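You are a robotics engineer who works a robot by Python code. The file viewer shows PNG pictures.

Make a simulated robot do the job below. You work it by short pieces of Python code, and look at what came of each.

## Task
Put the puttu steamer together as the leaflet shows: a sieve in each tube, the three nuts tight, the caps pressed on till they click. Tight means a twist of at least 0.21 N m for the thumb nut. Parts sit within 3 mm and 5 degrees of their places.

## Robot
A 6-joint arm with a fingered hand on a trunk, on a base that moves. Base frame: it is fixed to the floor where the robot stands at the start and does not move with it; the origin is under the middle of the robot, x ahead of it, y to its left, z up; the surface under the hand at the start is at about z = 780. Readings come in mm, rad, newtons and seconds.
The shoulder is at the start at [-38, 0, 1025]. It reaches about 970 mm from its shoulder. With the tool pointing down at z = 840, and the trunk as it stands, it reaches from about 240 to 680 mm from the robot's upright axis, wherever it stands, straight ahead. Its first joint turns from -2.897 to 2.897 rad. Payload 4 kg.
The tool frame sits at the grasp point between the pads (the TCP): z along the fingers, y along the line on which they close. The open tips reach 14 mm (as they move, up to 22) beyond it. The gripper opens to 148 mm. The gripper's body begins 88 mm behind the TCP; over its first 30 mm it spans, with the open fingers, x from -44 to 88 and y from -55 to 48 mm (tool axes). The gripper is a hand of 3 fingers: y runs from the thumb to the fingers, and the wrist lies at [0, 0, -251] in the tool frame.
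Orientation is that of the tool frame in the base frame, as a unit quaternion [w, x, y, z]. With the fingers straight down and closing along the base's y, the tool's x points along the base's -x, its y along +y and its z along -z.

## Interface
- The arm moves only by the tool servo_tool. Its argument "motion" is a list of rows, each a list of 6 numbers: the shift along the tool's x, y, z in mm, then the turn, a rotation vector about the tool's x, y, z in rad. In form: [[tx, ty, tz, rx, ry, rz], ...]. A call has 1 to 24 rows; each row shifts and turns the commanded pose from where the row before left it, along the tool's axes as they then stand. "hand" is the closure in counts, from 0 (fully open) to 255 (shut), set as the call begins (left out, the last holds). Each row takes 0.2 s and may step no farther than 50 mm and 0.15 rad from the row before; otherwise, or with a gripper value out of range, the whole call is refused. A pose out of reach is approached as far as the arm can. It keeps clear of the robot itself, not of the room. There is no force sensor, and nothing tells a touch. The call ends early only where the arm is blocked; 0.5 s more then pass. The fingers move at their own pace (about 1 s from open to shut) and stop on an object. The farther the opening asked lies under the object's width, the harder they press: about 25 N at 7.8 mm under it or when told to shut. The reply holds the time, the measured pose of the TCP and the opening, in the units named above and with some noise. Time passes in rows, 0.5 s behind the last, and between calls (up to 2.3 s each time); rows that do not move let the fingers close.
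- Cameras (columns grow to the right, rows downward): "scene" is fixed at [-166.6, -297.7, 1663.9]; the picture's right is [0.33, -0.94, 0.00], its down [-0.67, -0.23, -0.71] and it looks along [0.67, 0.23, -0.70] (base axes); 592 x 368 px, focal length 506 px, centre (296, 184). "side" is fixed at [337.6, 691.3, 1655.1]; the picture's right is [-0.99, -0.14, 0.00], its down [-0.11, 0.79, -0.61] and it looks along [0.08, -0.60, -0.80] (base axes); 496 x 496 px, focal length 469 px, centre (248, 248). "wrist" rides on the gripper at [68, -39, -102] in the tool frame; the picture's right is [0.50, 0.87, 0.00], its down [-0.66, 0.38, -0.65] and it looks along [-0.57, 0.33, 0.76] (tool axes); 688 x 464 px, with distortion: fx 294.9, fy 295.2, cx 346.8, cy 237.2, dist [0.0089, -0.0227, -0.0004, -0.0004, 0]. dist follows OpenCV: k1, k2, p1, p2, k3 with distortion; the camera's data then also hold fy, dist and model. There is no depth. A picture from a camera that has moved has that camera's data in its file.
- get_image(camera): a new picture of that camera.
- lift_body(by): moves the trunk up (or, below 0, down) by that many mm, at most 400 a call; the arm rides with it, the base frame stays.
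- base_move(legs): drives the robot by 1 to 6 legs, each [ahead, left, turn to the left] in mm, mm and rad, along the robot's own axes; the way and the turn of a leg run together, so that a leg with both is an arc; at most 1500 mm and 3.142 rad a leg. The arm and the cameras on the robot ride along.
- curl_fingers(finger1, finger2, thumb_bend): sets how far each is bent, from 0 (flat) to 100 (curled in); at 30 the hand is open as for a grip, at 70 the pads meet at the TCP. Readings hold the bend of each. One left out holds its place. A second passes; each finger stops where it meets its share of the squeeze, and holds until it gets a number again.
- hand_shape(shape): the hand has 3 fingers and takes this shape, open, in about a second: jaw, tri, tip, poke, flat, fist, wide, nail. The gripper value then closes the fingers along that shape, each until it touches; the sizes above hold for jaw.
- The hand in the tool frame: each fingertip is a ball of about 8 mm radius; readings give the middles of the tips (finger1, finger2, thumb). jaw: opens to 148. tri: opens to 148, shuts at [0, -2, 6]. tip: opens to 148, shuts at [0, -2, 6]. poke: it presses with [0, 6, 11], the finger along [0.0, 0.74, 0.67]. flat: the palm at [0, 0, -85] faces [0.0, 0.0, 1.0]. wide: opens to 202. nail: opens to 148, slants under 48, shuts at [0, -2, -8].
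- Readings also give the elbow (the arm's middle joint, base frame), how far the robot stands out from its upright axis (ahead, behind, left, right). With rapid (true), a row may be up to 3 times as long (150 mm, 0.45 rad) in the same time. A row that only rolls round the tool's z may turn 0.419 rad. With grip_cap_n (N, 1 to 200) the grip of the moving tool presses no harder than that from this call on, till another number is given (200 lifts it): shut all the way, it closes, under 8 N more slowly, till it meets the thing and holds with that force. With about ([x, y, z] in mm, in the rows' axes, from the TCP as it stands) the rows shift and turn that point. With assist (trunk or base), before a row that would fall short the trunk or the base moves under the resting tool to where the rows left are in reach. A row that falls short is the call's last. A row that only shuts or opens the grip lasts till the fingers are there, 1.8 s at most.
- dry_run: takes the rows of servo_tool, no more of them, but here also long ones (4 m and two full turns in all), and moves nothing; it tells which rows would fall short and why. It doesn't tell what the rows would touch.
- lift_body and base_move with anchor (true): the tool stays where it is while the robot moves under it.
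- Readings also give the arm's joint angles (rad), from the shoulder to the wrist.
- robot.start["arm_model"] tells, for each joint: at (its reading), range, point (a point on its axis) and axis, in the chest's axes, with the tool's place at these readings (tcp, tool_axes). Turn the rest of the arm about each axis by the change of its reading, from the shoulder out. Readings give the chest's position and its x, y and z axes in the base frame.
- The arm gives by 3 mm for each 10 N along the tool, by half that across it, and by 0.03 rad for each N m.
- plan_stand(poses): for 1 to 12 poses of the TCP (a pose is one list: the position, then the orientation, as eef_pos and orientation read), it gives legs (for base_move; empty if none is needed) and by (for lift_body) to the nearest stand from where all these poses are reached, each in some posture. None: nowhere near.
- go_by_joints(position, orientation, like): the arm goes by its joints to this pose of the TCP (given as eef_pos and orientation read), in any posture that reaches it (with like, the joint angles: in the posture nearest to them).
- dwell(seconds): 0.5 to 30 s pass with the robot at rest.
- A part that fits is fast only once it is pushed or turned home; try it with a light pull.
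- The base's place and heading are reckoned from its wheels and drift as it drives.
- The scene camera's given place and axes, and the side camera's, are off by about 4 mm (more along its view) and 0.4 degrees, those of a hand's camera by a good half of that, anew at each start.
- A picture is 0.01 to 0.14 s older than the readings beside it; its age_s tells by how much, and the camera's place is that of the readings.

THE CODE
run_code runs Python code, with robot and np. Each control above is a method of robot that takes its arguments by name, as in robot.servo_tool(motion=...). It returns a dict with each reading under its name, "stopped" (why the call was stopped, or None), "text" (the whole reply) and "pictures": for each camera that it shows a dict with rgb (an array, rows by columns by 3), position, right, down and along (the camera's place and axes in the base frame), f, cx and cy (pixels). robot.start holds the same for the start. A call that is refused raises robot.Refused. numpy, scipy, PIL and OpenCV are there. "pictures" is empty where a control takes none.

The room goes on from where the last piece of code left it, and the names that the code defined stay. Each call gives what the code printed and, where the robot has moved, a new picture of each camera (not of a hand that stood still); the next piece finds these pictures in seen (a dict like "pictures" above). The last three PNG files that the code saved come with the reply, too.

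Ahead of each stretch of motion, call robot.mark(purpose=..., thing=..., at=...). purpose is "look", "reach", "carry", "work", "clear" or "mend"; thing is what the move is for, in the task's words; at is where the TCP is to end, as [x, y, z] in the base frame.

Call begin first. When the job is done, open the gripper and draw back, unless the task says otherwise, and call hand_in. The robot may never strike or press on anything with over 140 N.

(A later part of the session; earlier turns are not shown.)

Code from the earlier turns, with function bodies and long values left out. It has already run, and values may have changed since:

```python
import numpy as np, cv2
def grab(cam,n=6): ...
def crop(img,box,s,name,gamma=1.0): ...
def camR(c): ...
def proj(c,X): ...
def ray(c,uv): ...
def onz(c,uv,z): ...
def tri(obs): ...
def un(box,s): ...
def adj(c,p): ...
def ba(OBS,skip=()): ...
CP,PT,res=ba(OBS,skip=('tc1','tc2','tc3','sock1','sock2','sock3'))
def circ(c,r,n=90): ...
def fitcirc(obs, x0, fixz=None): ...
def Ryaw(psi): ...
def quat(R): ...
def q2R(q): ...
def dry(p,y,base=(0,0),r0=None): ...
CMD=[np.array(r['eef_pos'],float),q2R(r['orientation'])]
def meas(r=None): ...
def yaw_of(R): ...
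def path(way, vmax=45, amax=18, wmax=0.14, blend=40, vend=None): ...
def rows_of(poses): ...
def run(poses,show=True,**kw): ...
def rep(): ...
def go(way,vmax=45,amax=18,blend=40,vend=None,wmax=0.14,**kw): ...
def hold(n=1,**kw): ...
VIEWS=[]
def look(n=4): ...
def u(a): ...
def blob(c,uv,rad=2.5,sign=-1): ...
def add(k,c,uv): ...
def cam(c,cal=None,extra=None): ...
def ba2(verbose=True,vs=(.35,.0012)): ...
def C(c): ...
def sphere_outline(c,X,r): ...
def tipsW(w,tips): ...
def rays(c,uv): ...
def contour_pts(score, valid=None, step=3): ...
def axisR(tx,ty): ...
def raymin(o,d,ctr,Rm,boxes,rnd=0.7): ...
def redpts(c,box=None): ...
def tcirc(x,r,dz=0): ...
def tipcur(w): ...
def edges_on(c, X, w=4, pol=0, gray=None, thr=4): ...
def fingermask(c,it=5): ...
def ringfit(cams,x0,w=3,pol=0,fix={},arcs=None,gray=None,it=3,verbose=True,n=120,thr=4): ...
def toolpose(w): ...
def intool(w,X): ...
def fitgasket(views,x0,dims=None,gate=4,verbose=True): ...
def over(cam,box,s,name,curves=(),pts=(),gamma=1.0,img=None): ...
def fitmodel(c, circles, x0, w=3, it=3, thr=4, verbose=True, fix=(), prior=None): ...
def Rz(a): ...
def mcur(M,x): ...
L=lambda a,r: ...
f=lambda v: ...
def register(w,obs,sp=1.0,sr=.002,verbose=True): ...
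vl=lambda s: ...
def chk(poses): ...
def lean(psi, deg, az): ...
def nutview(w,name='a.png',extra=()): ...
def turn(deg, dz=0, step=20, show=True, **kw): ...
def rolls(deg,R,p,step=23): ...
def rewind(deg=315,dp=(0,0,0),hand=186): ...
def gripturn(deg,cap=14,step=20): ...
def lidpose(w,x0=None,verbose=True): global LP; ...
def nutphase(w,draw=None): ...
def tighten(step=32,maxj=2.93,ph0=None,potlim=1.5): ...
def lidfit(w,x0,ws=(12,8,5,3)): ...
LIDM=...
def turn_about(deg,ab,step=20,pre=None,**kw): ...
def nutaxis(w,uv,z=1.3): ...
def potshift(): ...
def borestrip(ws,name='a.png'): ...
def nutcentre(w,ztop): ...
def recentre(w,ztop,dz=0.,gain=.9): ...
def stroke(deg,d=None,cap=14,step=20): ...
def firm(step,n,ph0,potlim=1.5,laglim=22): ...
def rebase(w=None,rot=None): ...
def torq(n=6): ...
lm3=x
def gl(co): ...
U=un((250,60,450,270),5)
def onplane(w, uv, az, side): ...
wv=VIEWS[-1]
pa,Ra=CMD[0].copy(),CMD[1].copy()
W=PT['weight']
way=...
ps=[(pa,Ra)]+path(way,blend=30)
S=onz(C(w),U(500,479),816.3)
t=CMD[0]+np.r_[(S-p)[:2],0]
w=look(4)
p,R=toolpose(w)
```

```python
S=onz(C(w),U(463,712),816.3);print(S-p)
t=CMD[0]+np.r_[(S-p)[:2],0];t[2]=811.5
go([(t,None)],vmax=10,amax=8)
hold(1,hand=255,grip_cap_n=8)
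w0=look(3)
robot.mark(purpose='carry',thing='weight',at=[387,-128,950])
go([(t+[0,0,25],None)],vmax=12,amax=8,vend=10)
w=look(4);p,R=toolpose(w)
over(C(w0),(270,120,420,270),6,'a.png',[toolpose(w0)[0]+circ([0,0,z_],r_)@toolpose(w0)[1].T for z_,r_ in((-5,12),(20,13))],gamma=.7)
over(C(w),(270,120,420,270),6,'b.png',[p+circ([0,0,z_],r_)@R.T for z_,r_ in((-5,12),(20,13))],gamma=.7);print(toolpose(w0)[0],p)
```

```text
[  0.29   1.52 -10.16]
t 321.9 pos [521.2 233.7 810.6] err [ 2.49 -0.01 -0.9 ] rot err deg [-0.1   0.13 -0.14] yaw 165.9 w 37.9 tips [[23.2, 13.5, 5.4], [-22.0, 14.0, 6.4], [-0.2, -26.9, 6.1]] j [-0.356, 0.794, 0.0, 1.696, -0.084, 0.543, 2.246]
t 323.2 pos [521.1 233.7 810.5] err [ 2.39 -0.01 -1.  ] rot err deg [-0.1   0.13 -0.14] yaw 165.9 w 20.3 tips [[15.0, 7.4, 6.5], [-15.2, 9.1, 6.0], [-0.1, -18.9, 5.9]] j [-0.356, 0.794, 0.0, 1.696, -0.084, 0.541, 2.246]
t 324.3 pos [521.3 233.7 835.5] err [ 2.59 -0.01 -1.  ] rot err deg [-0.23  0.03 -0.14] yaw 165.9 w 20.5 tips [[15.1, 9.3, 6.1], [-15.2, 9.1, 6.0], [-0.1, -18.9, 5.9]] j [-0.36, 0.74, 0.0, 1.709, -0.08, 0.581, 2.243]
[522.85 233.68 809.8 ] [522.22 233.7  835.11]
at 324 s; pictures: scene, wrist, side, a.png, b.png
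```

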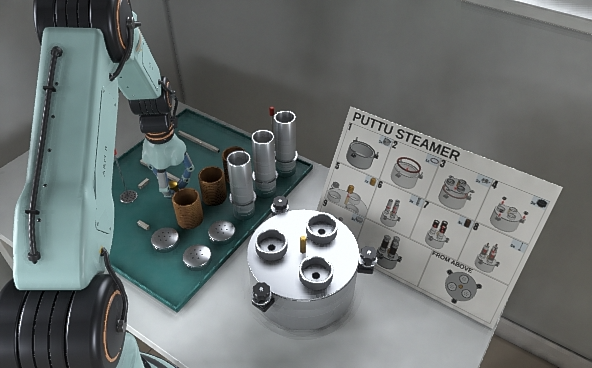

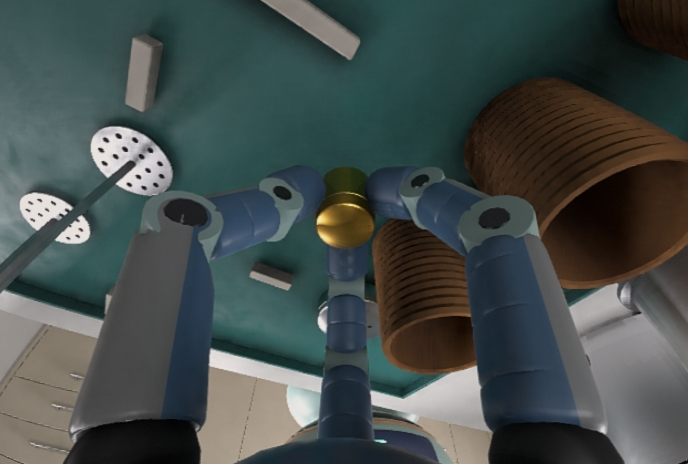

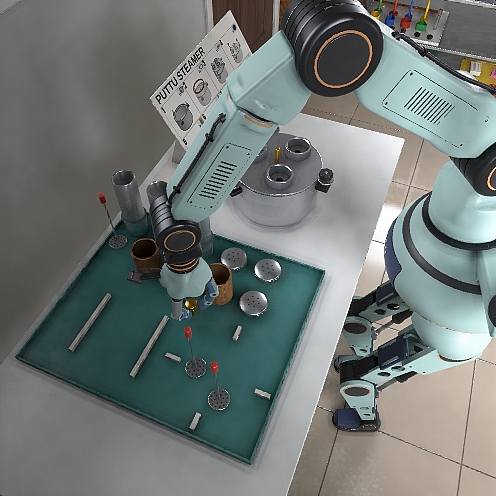

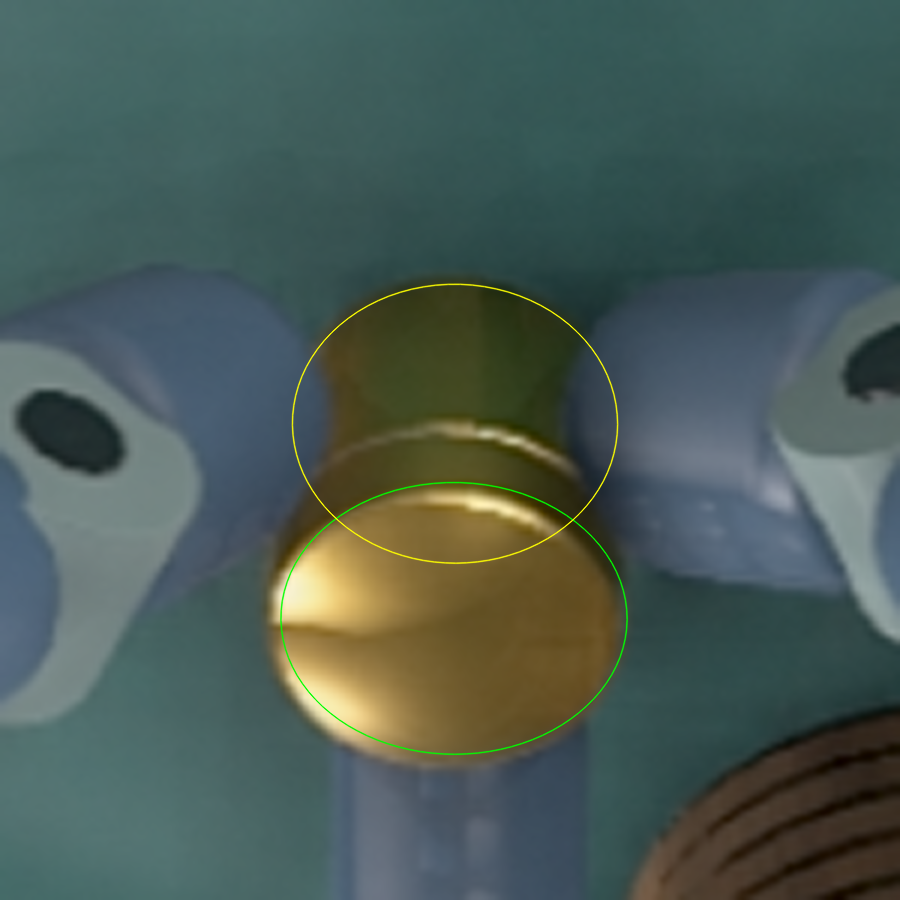

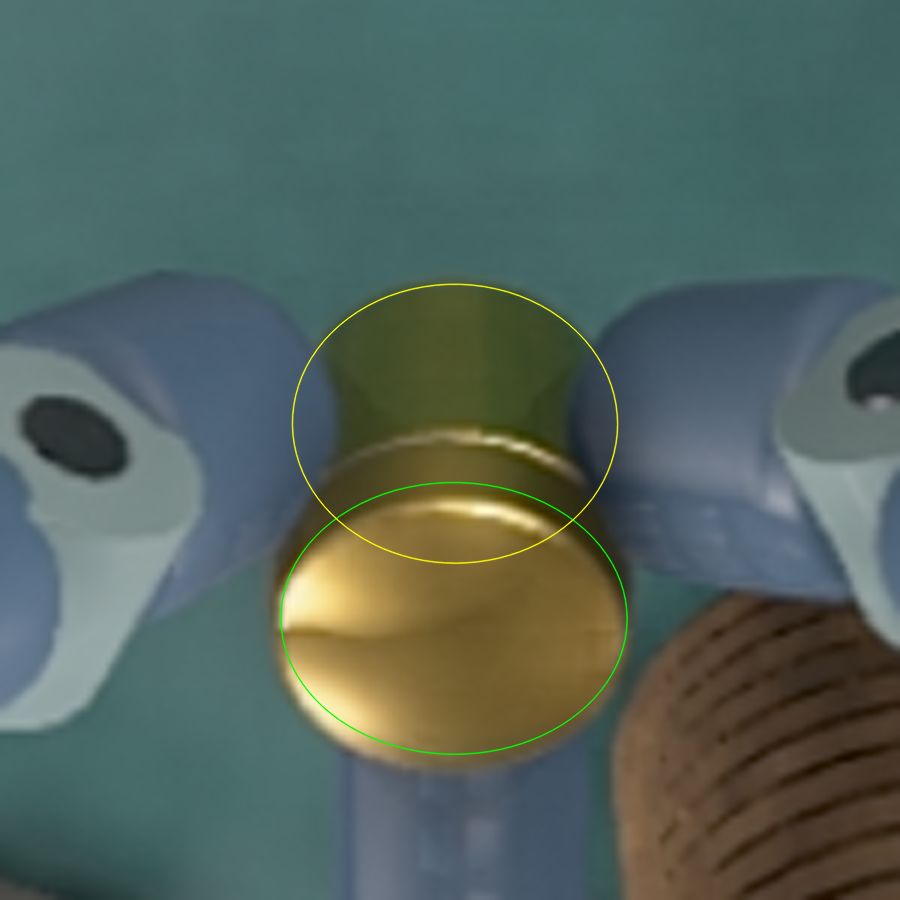

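```python
s=grab('scene',4);s['name']='scene';d=grab('side',4);d['name']='side'
x=lm3
for ww in (4,3,2): x=fitmodel([C(s),C(d)],LIDM,x,w=ww,it=2,verbose=(ww==2))
lm4=x;V=x[0]
pa=CMD[0].copy()
way=[(np.r_[pa[:2],975],None),(np.r_[440,50,1010],Ryaw(-185)),(np.r_[V[:2]+[-1,0],1008],Ryaw(-170))]
ps=path(way,blend=45);print(len(ps))
if chk(ps):
    run(ps)
    w=look(4);p,R=toolpose(w);x=lidfit(w,lm4);print(p)
    over(C(w),(270,100,420,270),6,'b.png',[p+circ([0,0,z_],r_)@R.T for z_,r_ in((-6.5,12),(19.3,13))]+[circ(x[0]+[0,0,40],5.7),circ(x[0],5.7)],gamma=.7)
    over(C(w),(0,0,688,464),2,'a.png',[x[0]+circ(c_,r_,n_)@x[1].T for c_,r_,n_,_,_ in LIDM],gamma=.7)
```

```text
fit [ 389.01 -128.02  906.61] tilt [ 0.22 -0.01] yaw 41.29 n 1133 med 0.45
14
every row is in reach
t 327.7 pos [ 390.8 -130.3 1007.9] err [ 2.79 -2.28 -0.1 ] rot err deg [-0.12  0.1   0.1 ] yaw -169.9 w 20.4 tips [[15.1, 9.3, 6.1], [-15.2, 9.1, 6.0], [-0.1, -18.9, 5.9]] j [0.469, 0.175, 0.0, 2.114, 0.077, 0.749, 0.874]
fit [ 391.92 -129.3   908.87] tilt [-0.01  0.09] yaw 41.16 n 338 med 0.35
   lugs z [908.7, 909.0, 908.9] tool z 1008.0 yaw -170
[ 392.91 -129.96 1007.95]
at 328 s; pictures: scene, wrist, side, b.png, a.png
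```

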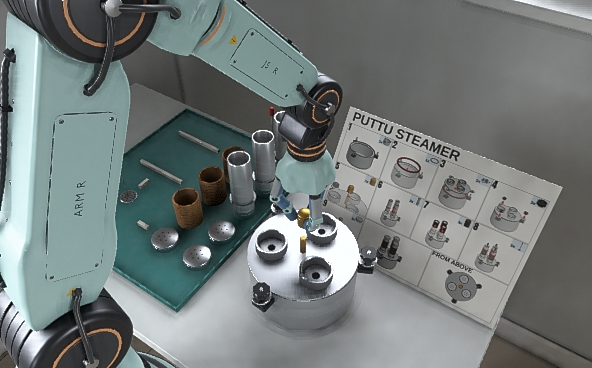

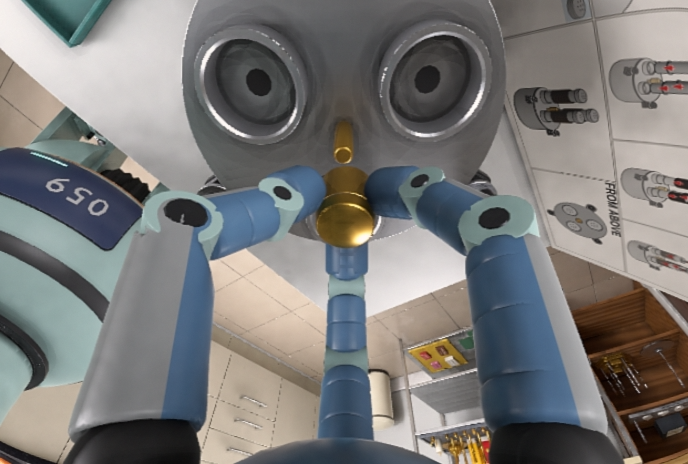

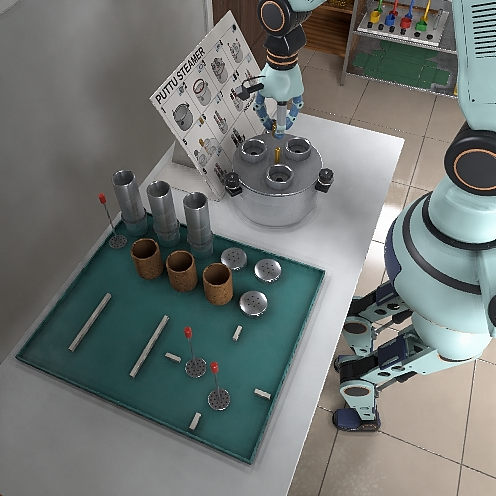

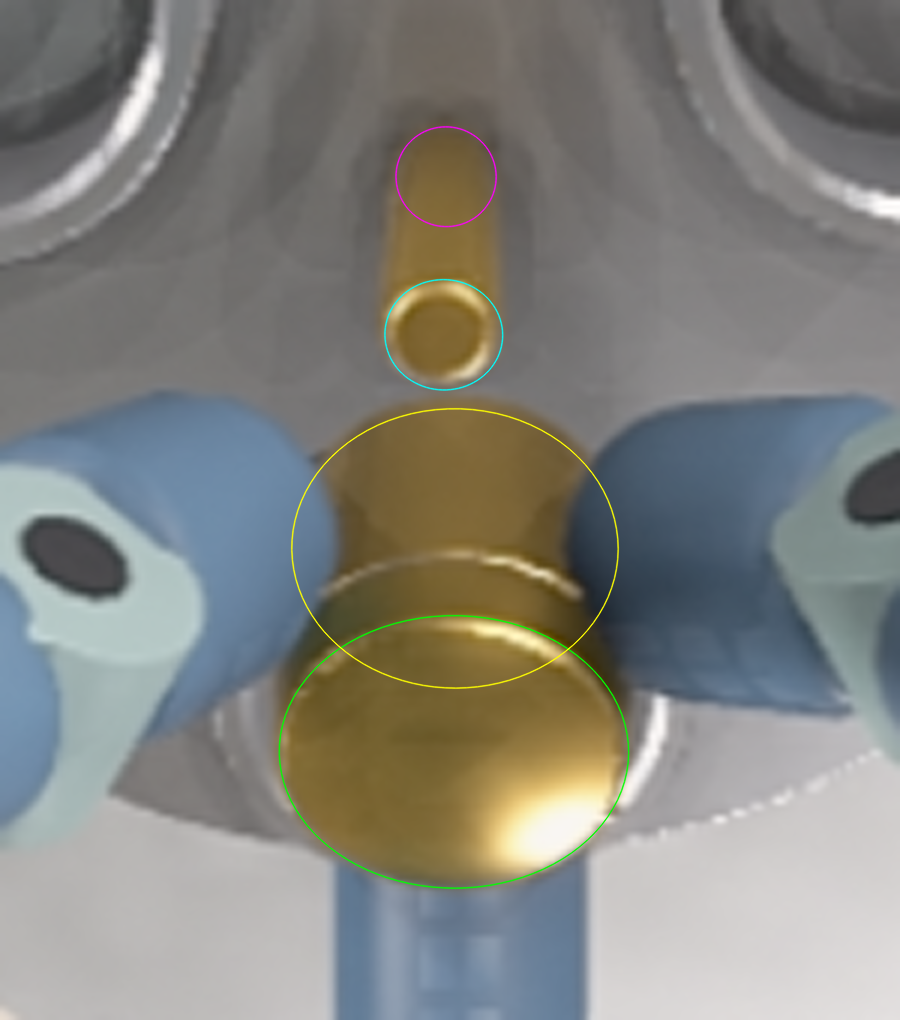

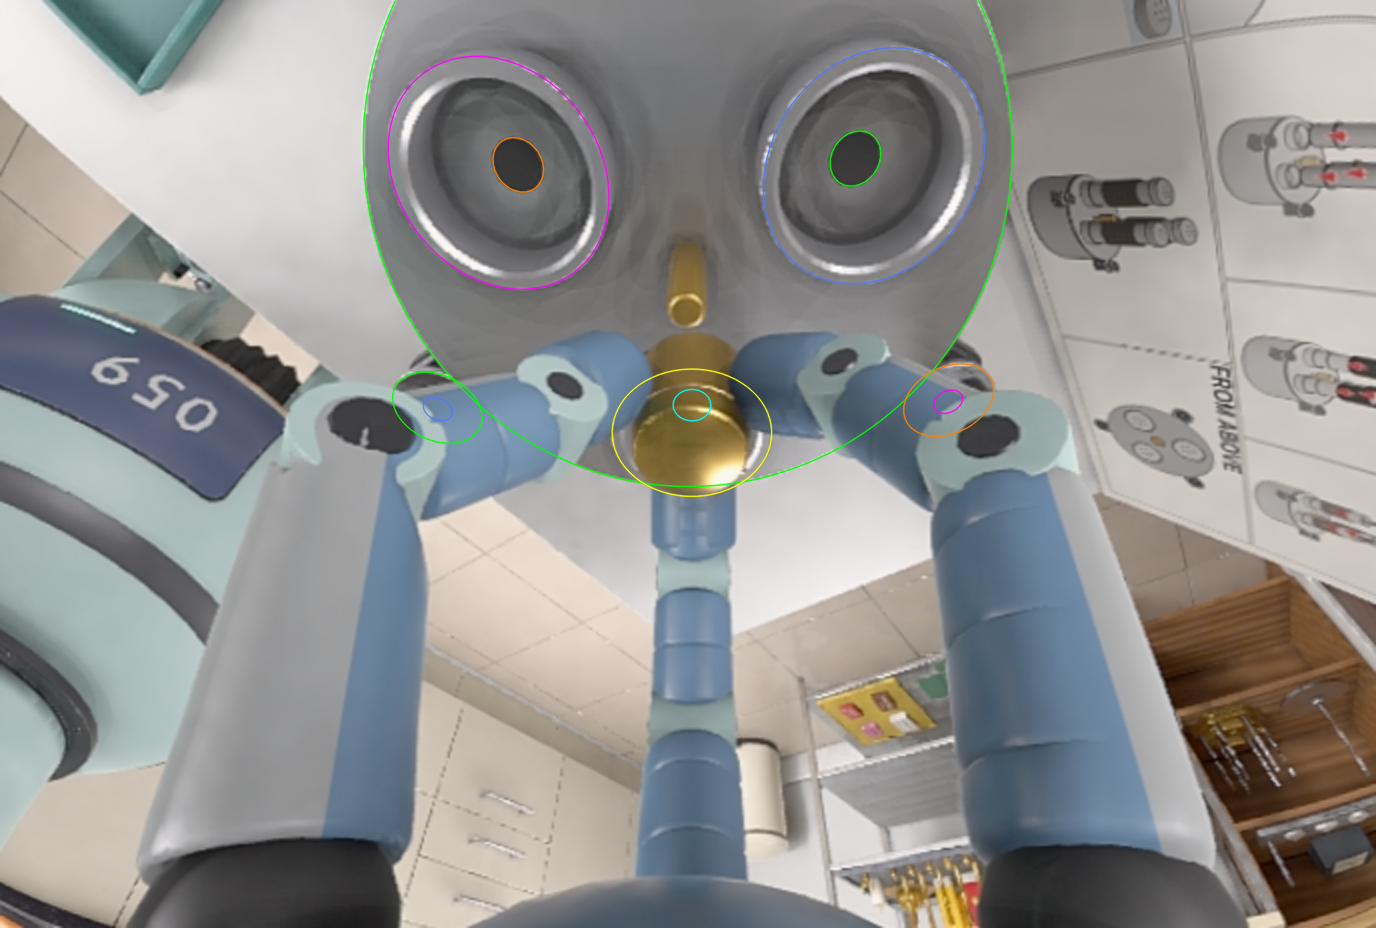

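```python
wb=np.array([.45,-.25,19.5])
dxy=(x[0]+[-.1,.2,0]-(p+R@wb))[:2];print(dxy)
t=CMD[0]+np.r_[dxy,0];t[2]+=x[0][2]+40+3.5+19.5-p[2]
go([(t,None)],vmax=16,amax=8)
w=look(4);p,R=toolpose(w);x=lidfit(w,x);dxy=(x[0]+[-.1,.2,0]-(p+R@wb))[:2];print(p,dxy,p[2]-19.5-x[0][2]-40)
over(C(w),(270,100,420,270),6,'b.png',[p+circ([0,0,z_],r_)@R.T for z_,r_ in((-6.5,12),(19.3,13))]+[circ(x[0]+[0,0,40],5.7),circ(x[0],5.7)],gamma=.7);
```

```text
[-1.49  0.56]
t 328.8 pos [ 390.  -129.1  970.7] err [ 3.48 -1.63 -1.22] rot err deg [-0.13  0.22 -0.02] yaw -170.0 w 20.4 tips [[15.1, 9.3, 6.1], [-15.2, 9.1, 6.0], [-0.1, -18.9, 5.9]] j [0.464, 0.241, 0.0, 2.149, 0.084, 0.648, 0.871]
fit [ 390.79 -128.26  907.94] tilt [-0.17  0.04] yaw 41.14 n 369 med 0.37
   lugs z [907.6, 907.9, 908.3] tool z 971.6 yaw -170
[ 389.95 -128.27  971.62] [ 0.41 -0.07] 4.180277261574929
at 329 s; pictures: scene, wrist, side, b.png
```

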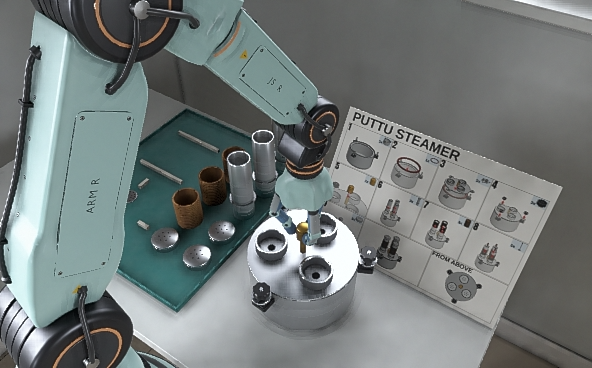

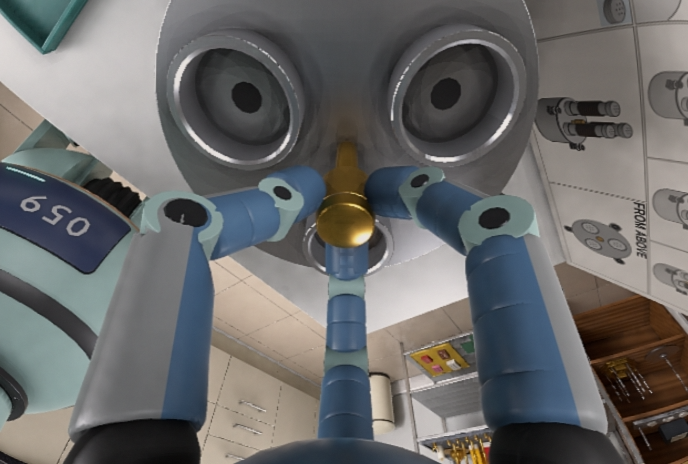

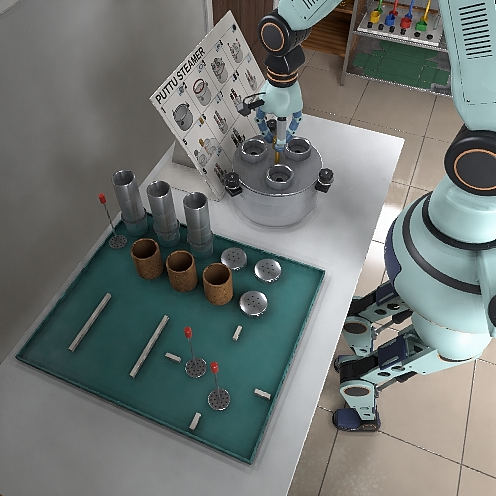

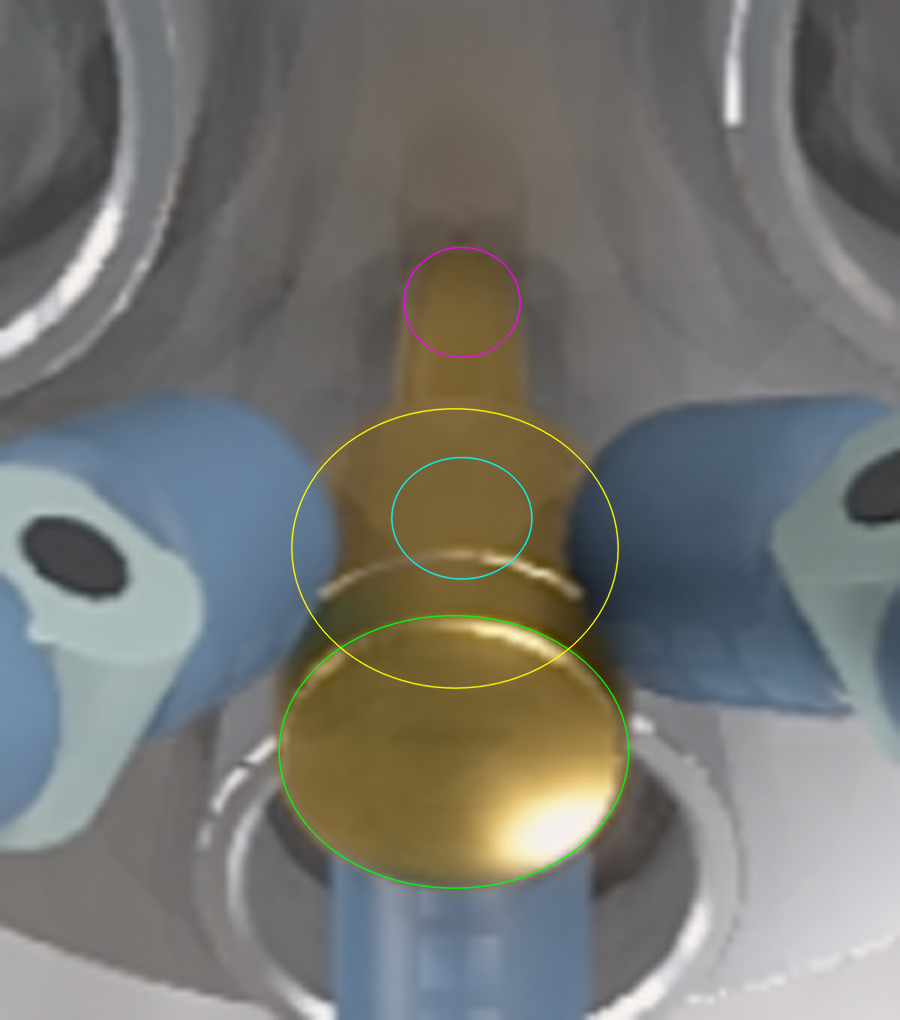

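```python
def inhand(wa,wb_,box):
    x0,y0,x1,y1=box;a=wa['rgb'][y0:y1,x0:x1].mean(2).astype(np.float32);b=wb_['rgb'][y0:y1,x0:x1].mean(2).astype(np.float32)
    try:return cv2.findTransformECC(a,b,np.eye(2,3,dtype=np.float32),cv2.MOTION_TRANSLATION)[1][:,2]
    except Exception as e:return np.array([9,9.])
wref=w;t=CMD[0]+[.3,0,0]
run([(t+[0,0,-z_],CMD[1]) for z_ in (3,6,9,12)])
w=look(3);sh=inhand(wref,w,(318,190,374,250));print(sh,toolpose(w)[0],lidfit(w,x)[0])
if np.abs(sh).max()<2.5 and meas()[0][2]-CMD[0][2]<1:
    run([(t+[0,0,-z_],CMD[1]) for z_ in (16,20,23,25.5)])
    w=look(3);sh=inhand(wref,w,(318,190,374,250));print(sh,toolpose(w)[0],lidfit(w,x)[0])
p,R=toolpose(w)
over(C(w),(270,100,420,270),6,'b.png',[p+circ([0,0,z_],r_)@R.T for z_,r_ in((-6.5,12),(19.3,13))],gamma=.7);
```

```text
t 329.9 pos [ 389.6 -127.9  960.4] err [ 2.78 -0.43  0.48] rot err deg [-0.13  0.22 -0.02] yaw -170.0 w 20.4 tips [[15.1, 9.3, 6.1], [-15.2, 9.1, 6.0], [-0.1, -18.9, 5.9]] j [0.464, 0.265, 0.0, 2.154, 0.087, 0.616, 0.866]
fit [ 391.98 -128.4   907.68] tilt [-0.29 -0.19] yaw 41.38 n 342 med 0.34
   lugs z [907.6, 907.1, 908.4] tool z 960.4 yaw -170
[-0.03 -0.03] [ 391.61 -129.23  960.38] [ 391.98 -128.4   907.68]
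t 332.3 pos [ 388.7 -127.8  946. ] err [ 1.88 -0.33 -0.42] rot err deg [-0.13  0.22 -0.02] yaw -170.0 w 20.4 tips [[15.1, 9.3, 6.1], [-15.2, 9.1, 6.0], [-0.1, -18.9, 5.9]] j [0.459, 0.295, 0.0, 2.164, 0.091, 0.578, 0.864]
fit [ 390.92 -127.77  907.2 ] tilt [-0.17 -0.17] yaw 41.27 n 323 med 0.37
   lugs z [907.2, 906.7, 907.6] tool z 945.9 yaw -170
[ 1.16 -0.24] [ 390.34 -127.43  945.92] [ 390.92 -127.77  907.2 ]
at 332 s; pictures: scene, wrist, side, b.png
```

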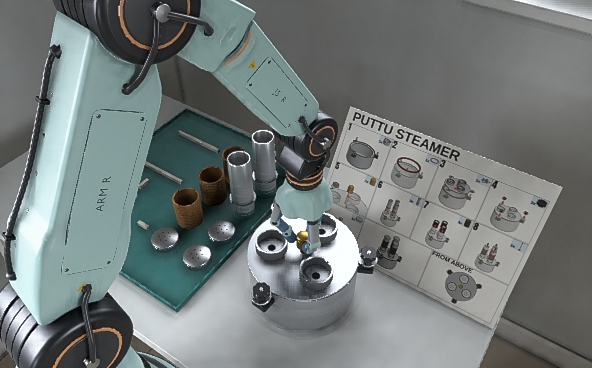

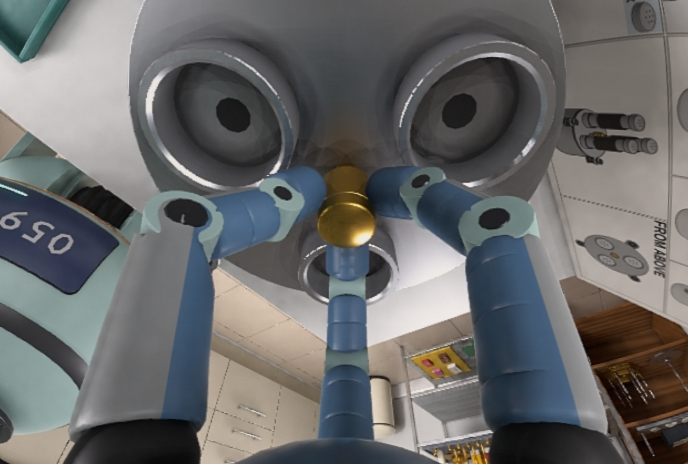

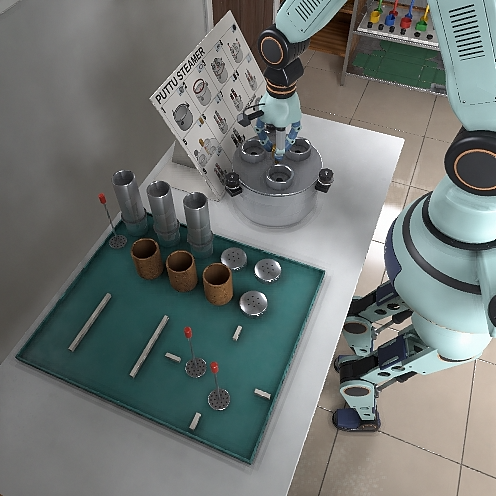

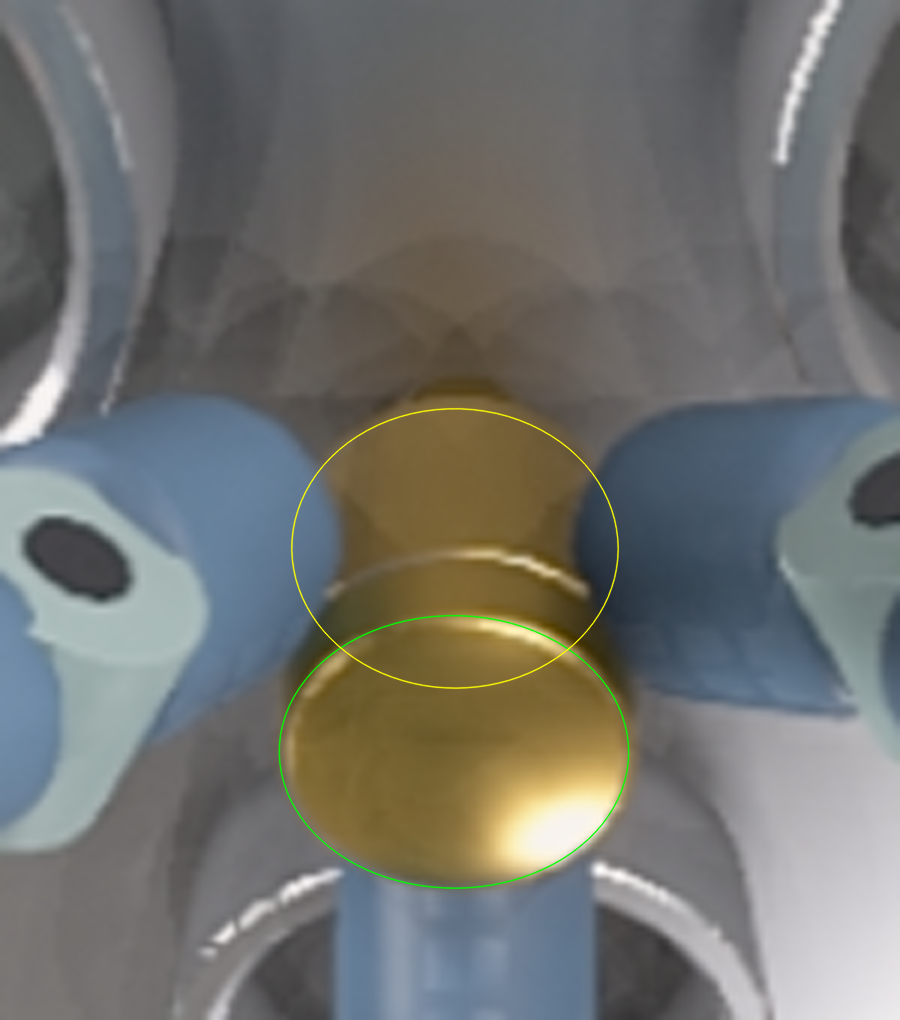

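```python
wq=w
run([(t+[0.3,0,-z_],CMD[1]) for z_ in (27,28)])
w=look(3);print(inhand(wq,w,(318,190,374,250)),toolpose(w)[0]-lidfit(w,x)[0])
```

```text
t 332.9 pos [ 389.1 -128.2  945.1] err [ 1.98 -0.73  1.18] rot err deg [-0.24  0.09 -0.02] yaw -170.0 w 20.9 tips [[15.1, 9.3, 6.1], [-15.2, 9.1, 6.0], [0.4, -18.1, 6.3]] j [0.459, 0.297, 0.0, 2.164, 0.093, 0.572, 0.864]
fit [ 391.25 -129.4   907.59] tilt [-0.26 -0.14] yaw 41.37 n 320 med 0.35
   lugs z [907.4, 907.1, 908.2] tool z 945.3 yaw -170
[0.21 1.64] [-0.54  0.34 37.69]
at 333 s; pictures: scene, wrist, side
```

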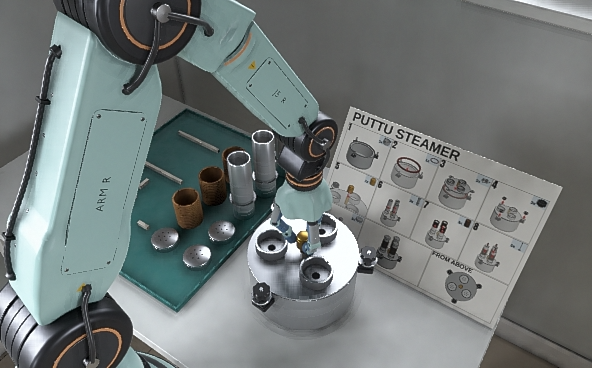

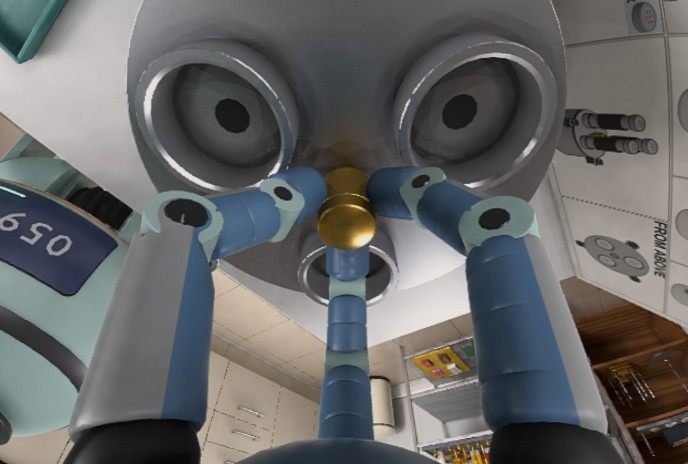

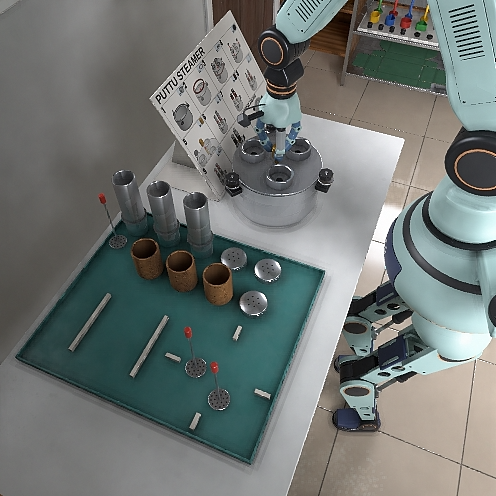

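```python
lidW=lidfit(w,x)
pa,Ra=CMD[0].copy(),CMD[1].copy();T=PT['tube1']
way=[(pa+[0,0,55],Ra),(np.r_[T[:2]+[-2,0],1012],Ryaw(-203)),(np.r_[T[:2]+[-2,0.5],985],Ryaw(-205))]
ps=[(pa+[0,0,1.5],Ra)]+path(way,blend=25);print(len(ps))
if chk(ps):
    robot.mark(purpose='reach',thing='first tube',at=[538,63,949])
    run(ps,hand=143)
    w=look(4);p,R=toolpose(w);print(p)
    over(C(w),(200,40,490,290),4,'a.png',[circ(T,24),circ(np.r_[T[:2],791],24),circ(np.r_[T[:2],831],28.5)],gamma=.7)
    s=grab('scene',4);s['name']='scene';over(C(s),(230,190,390,330),7,'b.png',[circ(lidW[0]+[0,0,45],12)])
```

```text
fit [ 391.25 -129.4   907.59] tilt [-0.26 -0.14] yaw 41.37 n 320 med 0.35
   lugs z [907.4, 907.1, 908.2] tool z 945.3 yaw -170
11
every row is in reach
t 335.5 pos [538.2  60.1 984.1] err [ 2.29 -3.44 -0.9 ] rot err deg [ 0.14  0.09 -0.29] yaw 154.7 w 64.6 tips [[34.2, 19.7, 6.5], [-34.2, 19.8, 6.4], [1.0, -41.3, 5.7]] j [-0.028, 0.429, 0.0, 1.747, -0.005, 0.845, 2.047]
[540.47  62.07 984.08]
at 335 s; pictures: scene, wrist, side, a.png, b.png
```

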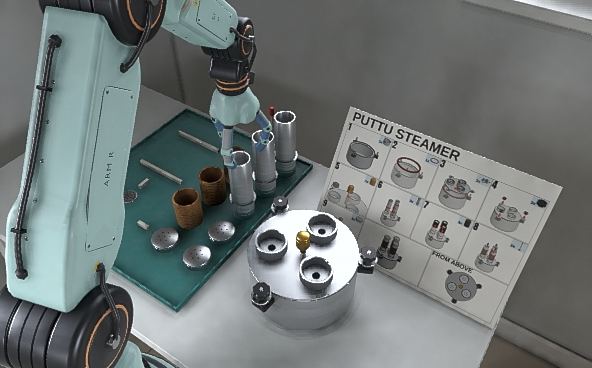

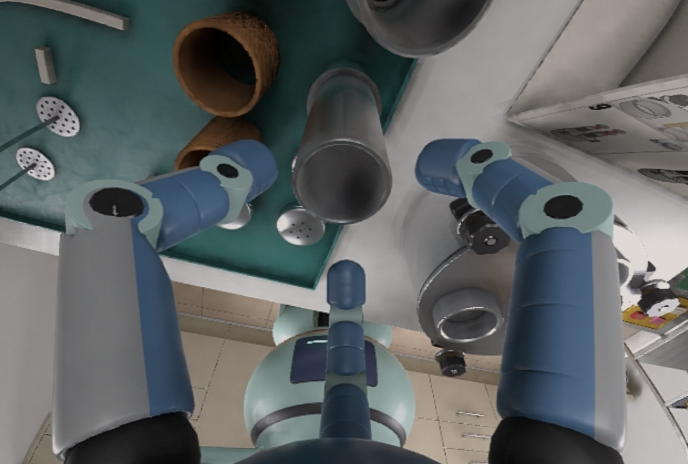

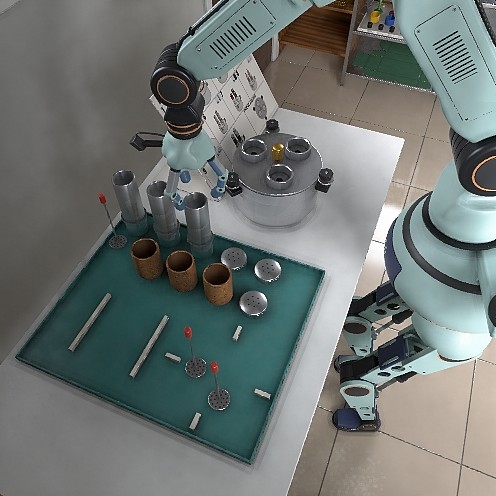

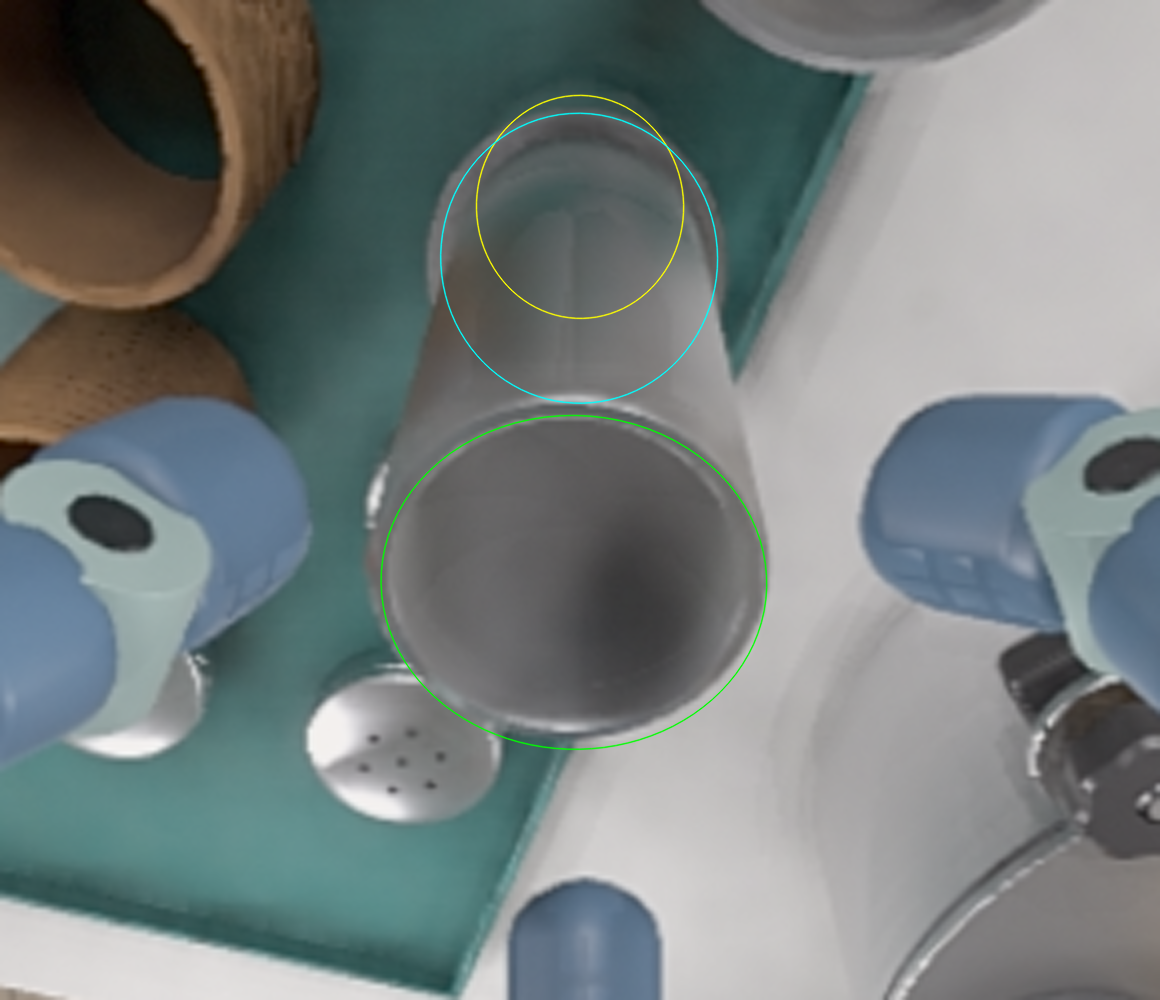

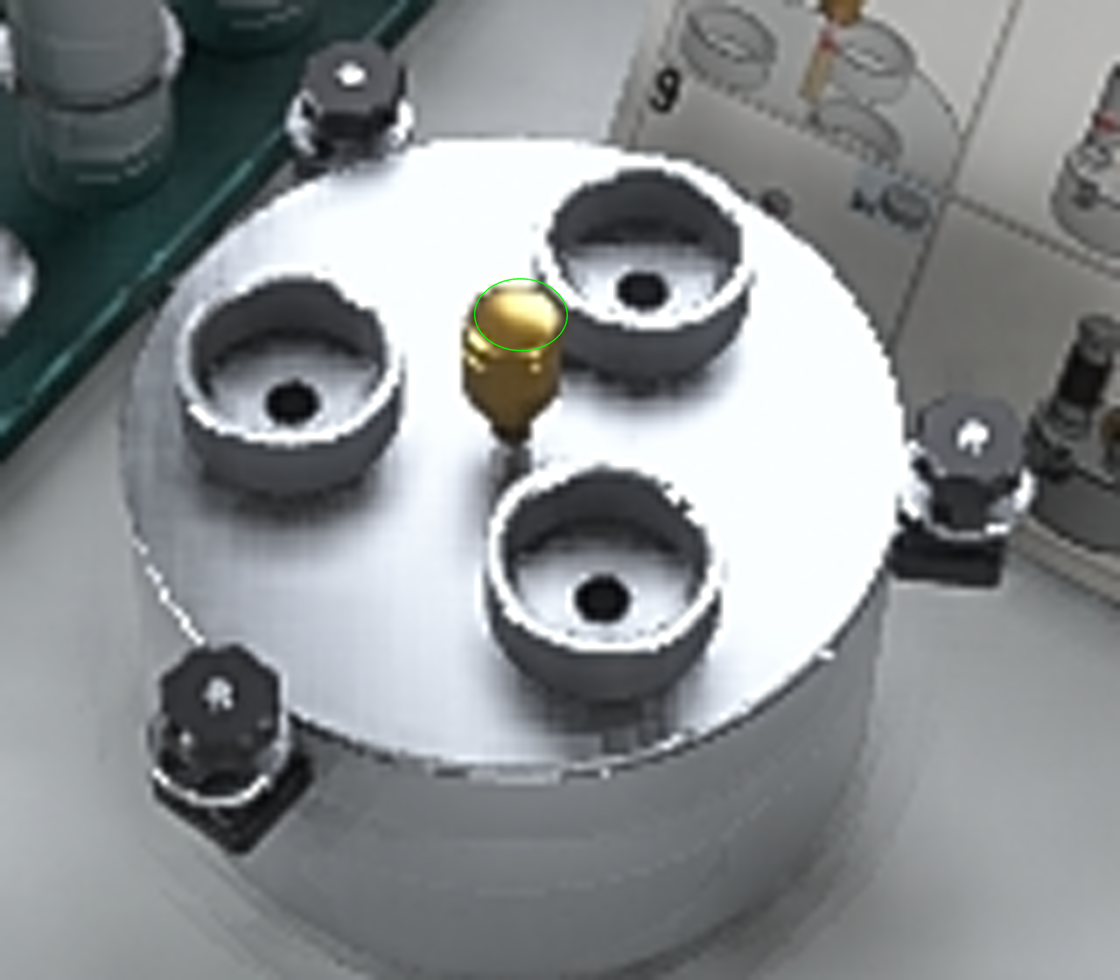

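```python
U4=un((200,40,490,290),4)
def ptsfit(c,uvs,z):
    X=np.array([onz(c,uv,z) for uv in uvs])[:,:2];A=np.c_[2*X,np.ones(len(X))];k=np.linalg.lstsq(A,(X**2).sum(1),rcond=None)[0]
    return np.r_[k[:2],z,np.sqrt(k[2]+k[0]**2+k[1]**2)]
c=C(w)
r0=ptsfit(c,[U4(367,570),U4(769,570),U4(570,398),U4(570,740)],958.4);print(r0)
r1=ringfit([c],r0,w=1.5,fix={2:958.4},thr=2)
for zc in (825,831,837): print(ptsfit(c,[U4(427,255),U4(727,250),U4(578,113),U4(470,152),U4(690,155)],zc))
over(c,(270,50,420,240),6,'a.png',[circ(r1[:3],r1[3]),circ(np.r_[r1[:2],791],r1[3]),circ(np.r_[r1[:2],831],30.5)],gamma=.7)
d=grab('side',6);d['name']='side'
over(C(d),(95,150,235,280),8,'b.png',[circ(np.r_[PT[k][:2],z_],r_) for k in('tube2','tube3') for z_,r_ in((958.4,24.8),(831,30.5),(791,24.8))],gamma=.7)
over(C(s),(215,95,315,225),8,'c.png',[circ(np.r_[PT[k][:2],z_],r_) for k in('tube1','tube3') for z_,r_ in((958.4,24.8),(831,30.5),(791,24.8))],gamma=.7);
```

```text
[539.67  63.84 958.4   24.49]
ring [539.86  64.2  958.4   24.32] n [110] med 0.41
[533.91  62.92 825.    32.05]
[535.83  63.03 831.    31.31]
[537.74  63.15 837.    30.57]
at 335 s; pictures: a.png, b.png, c.png
```

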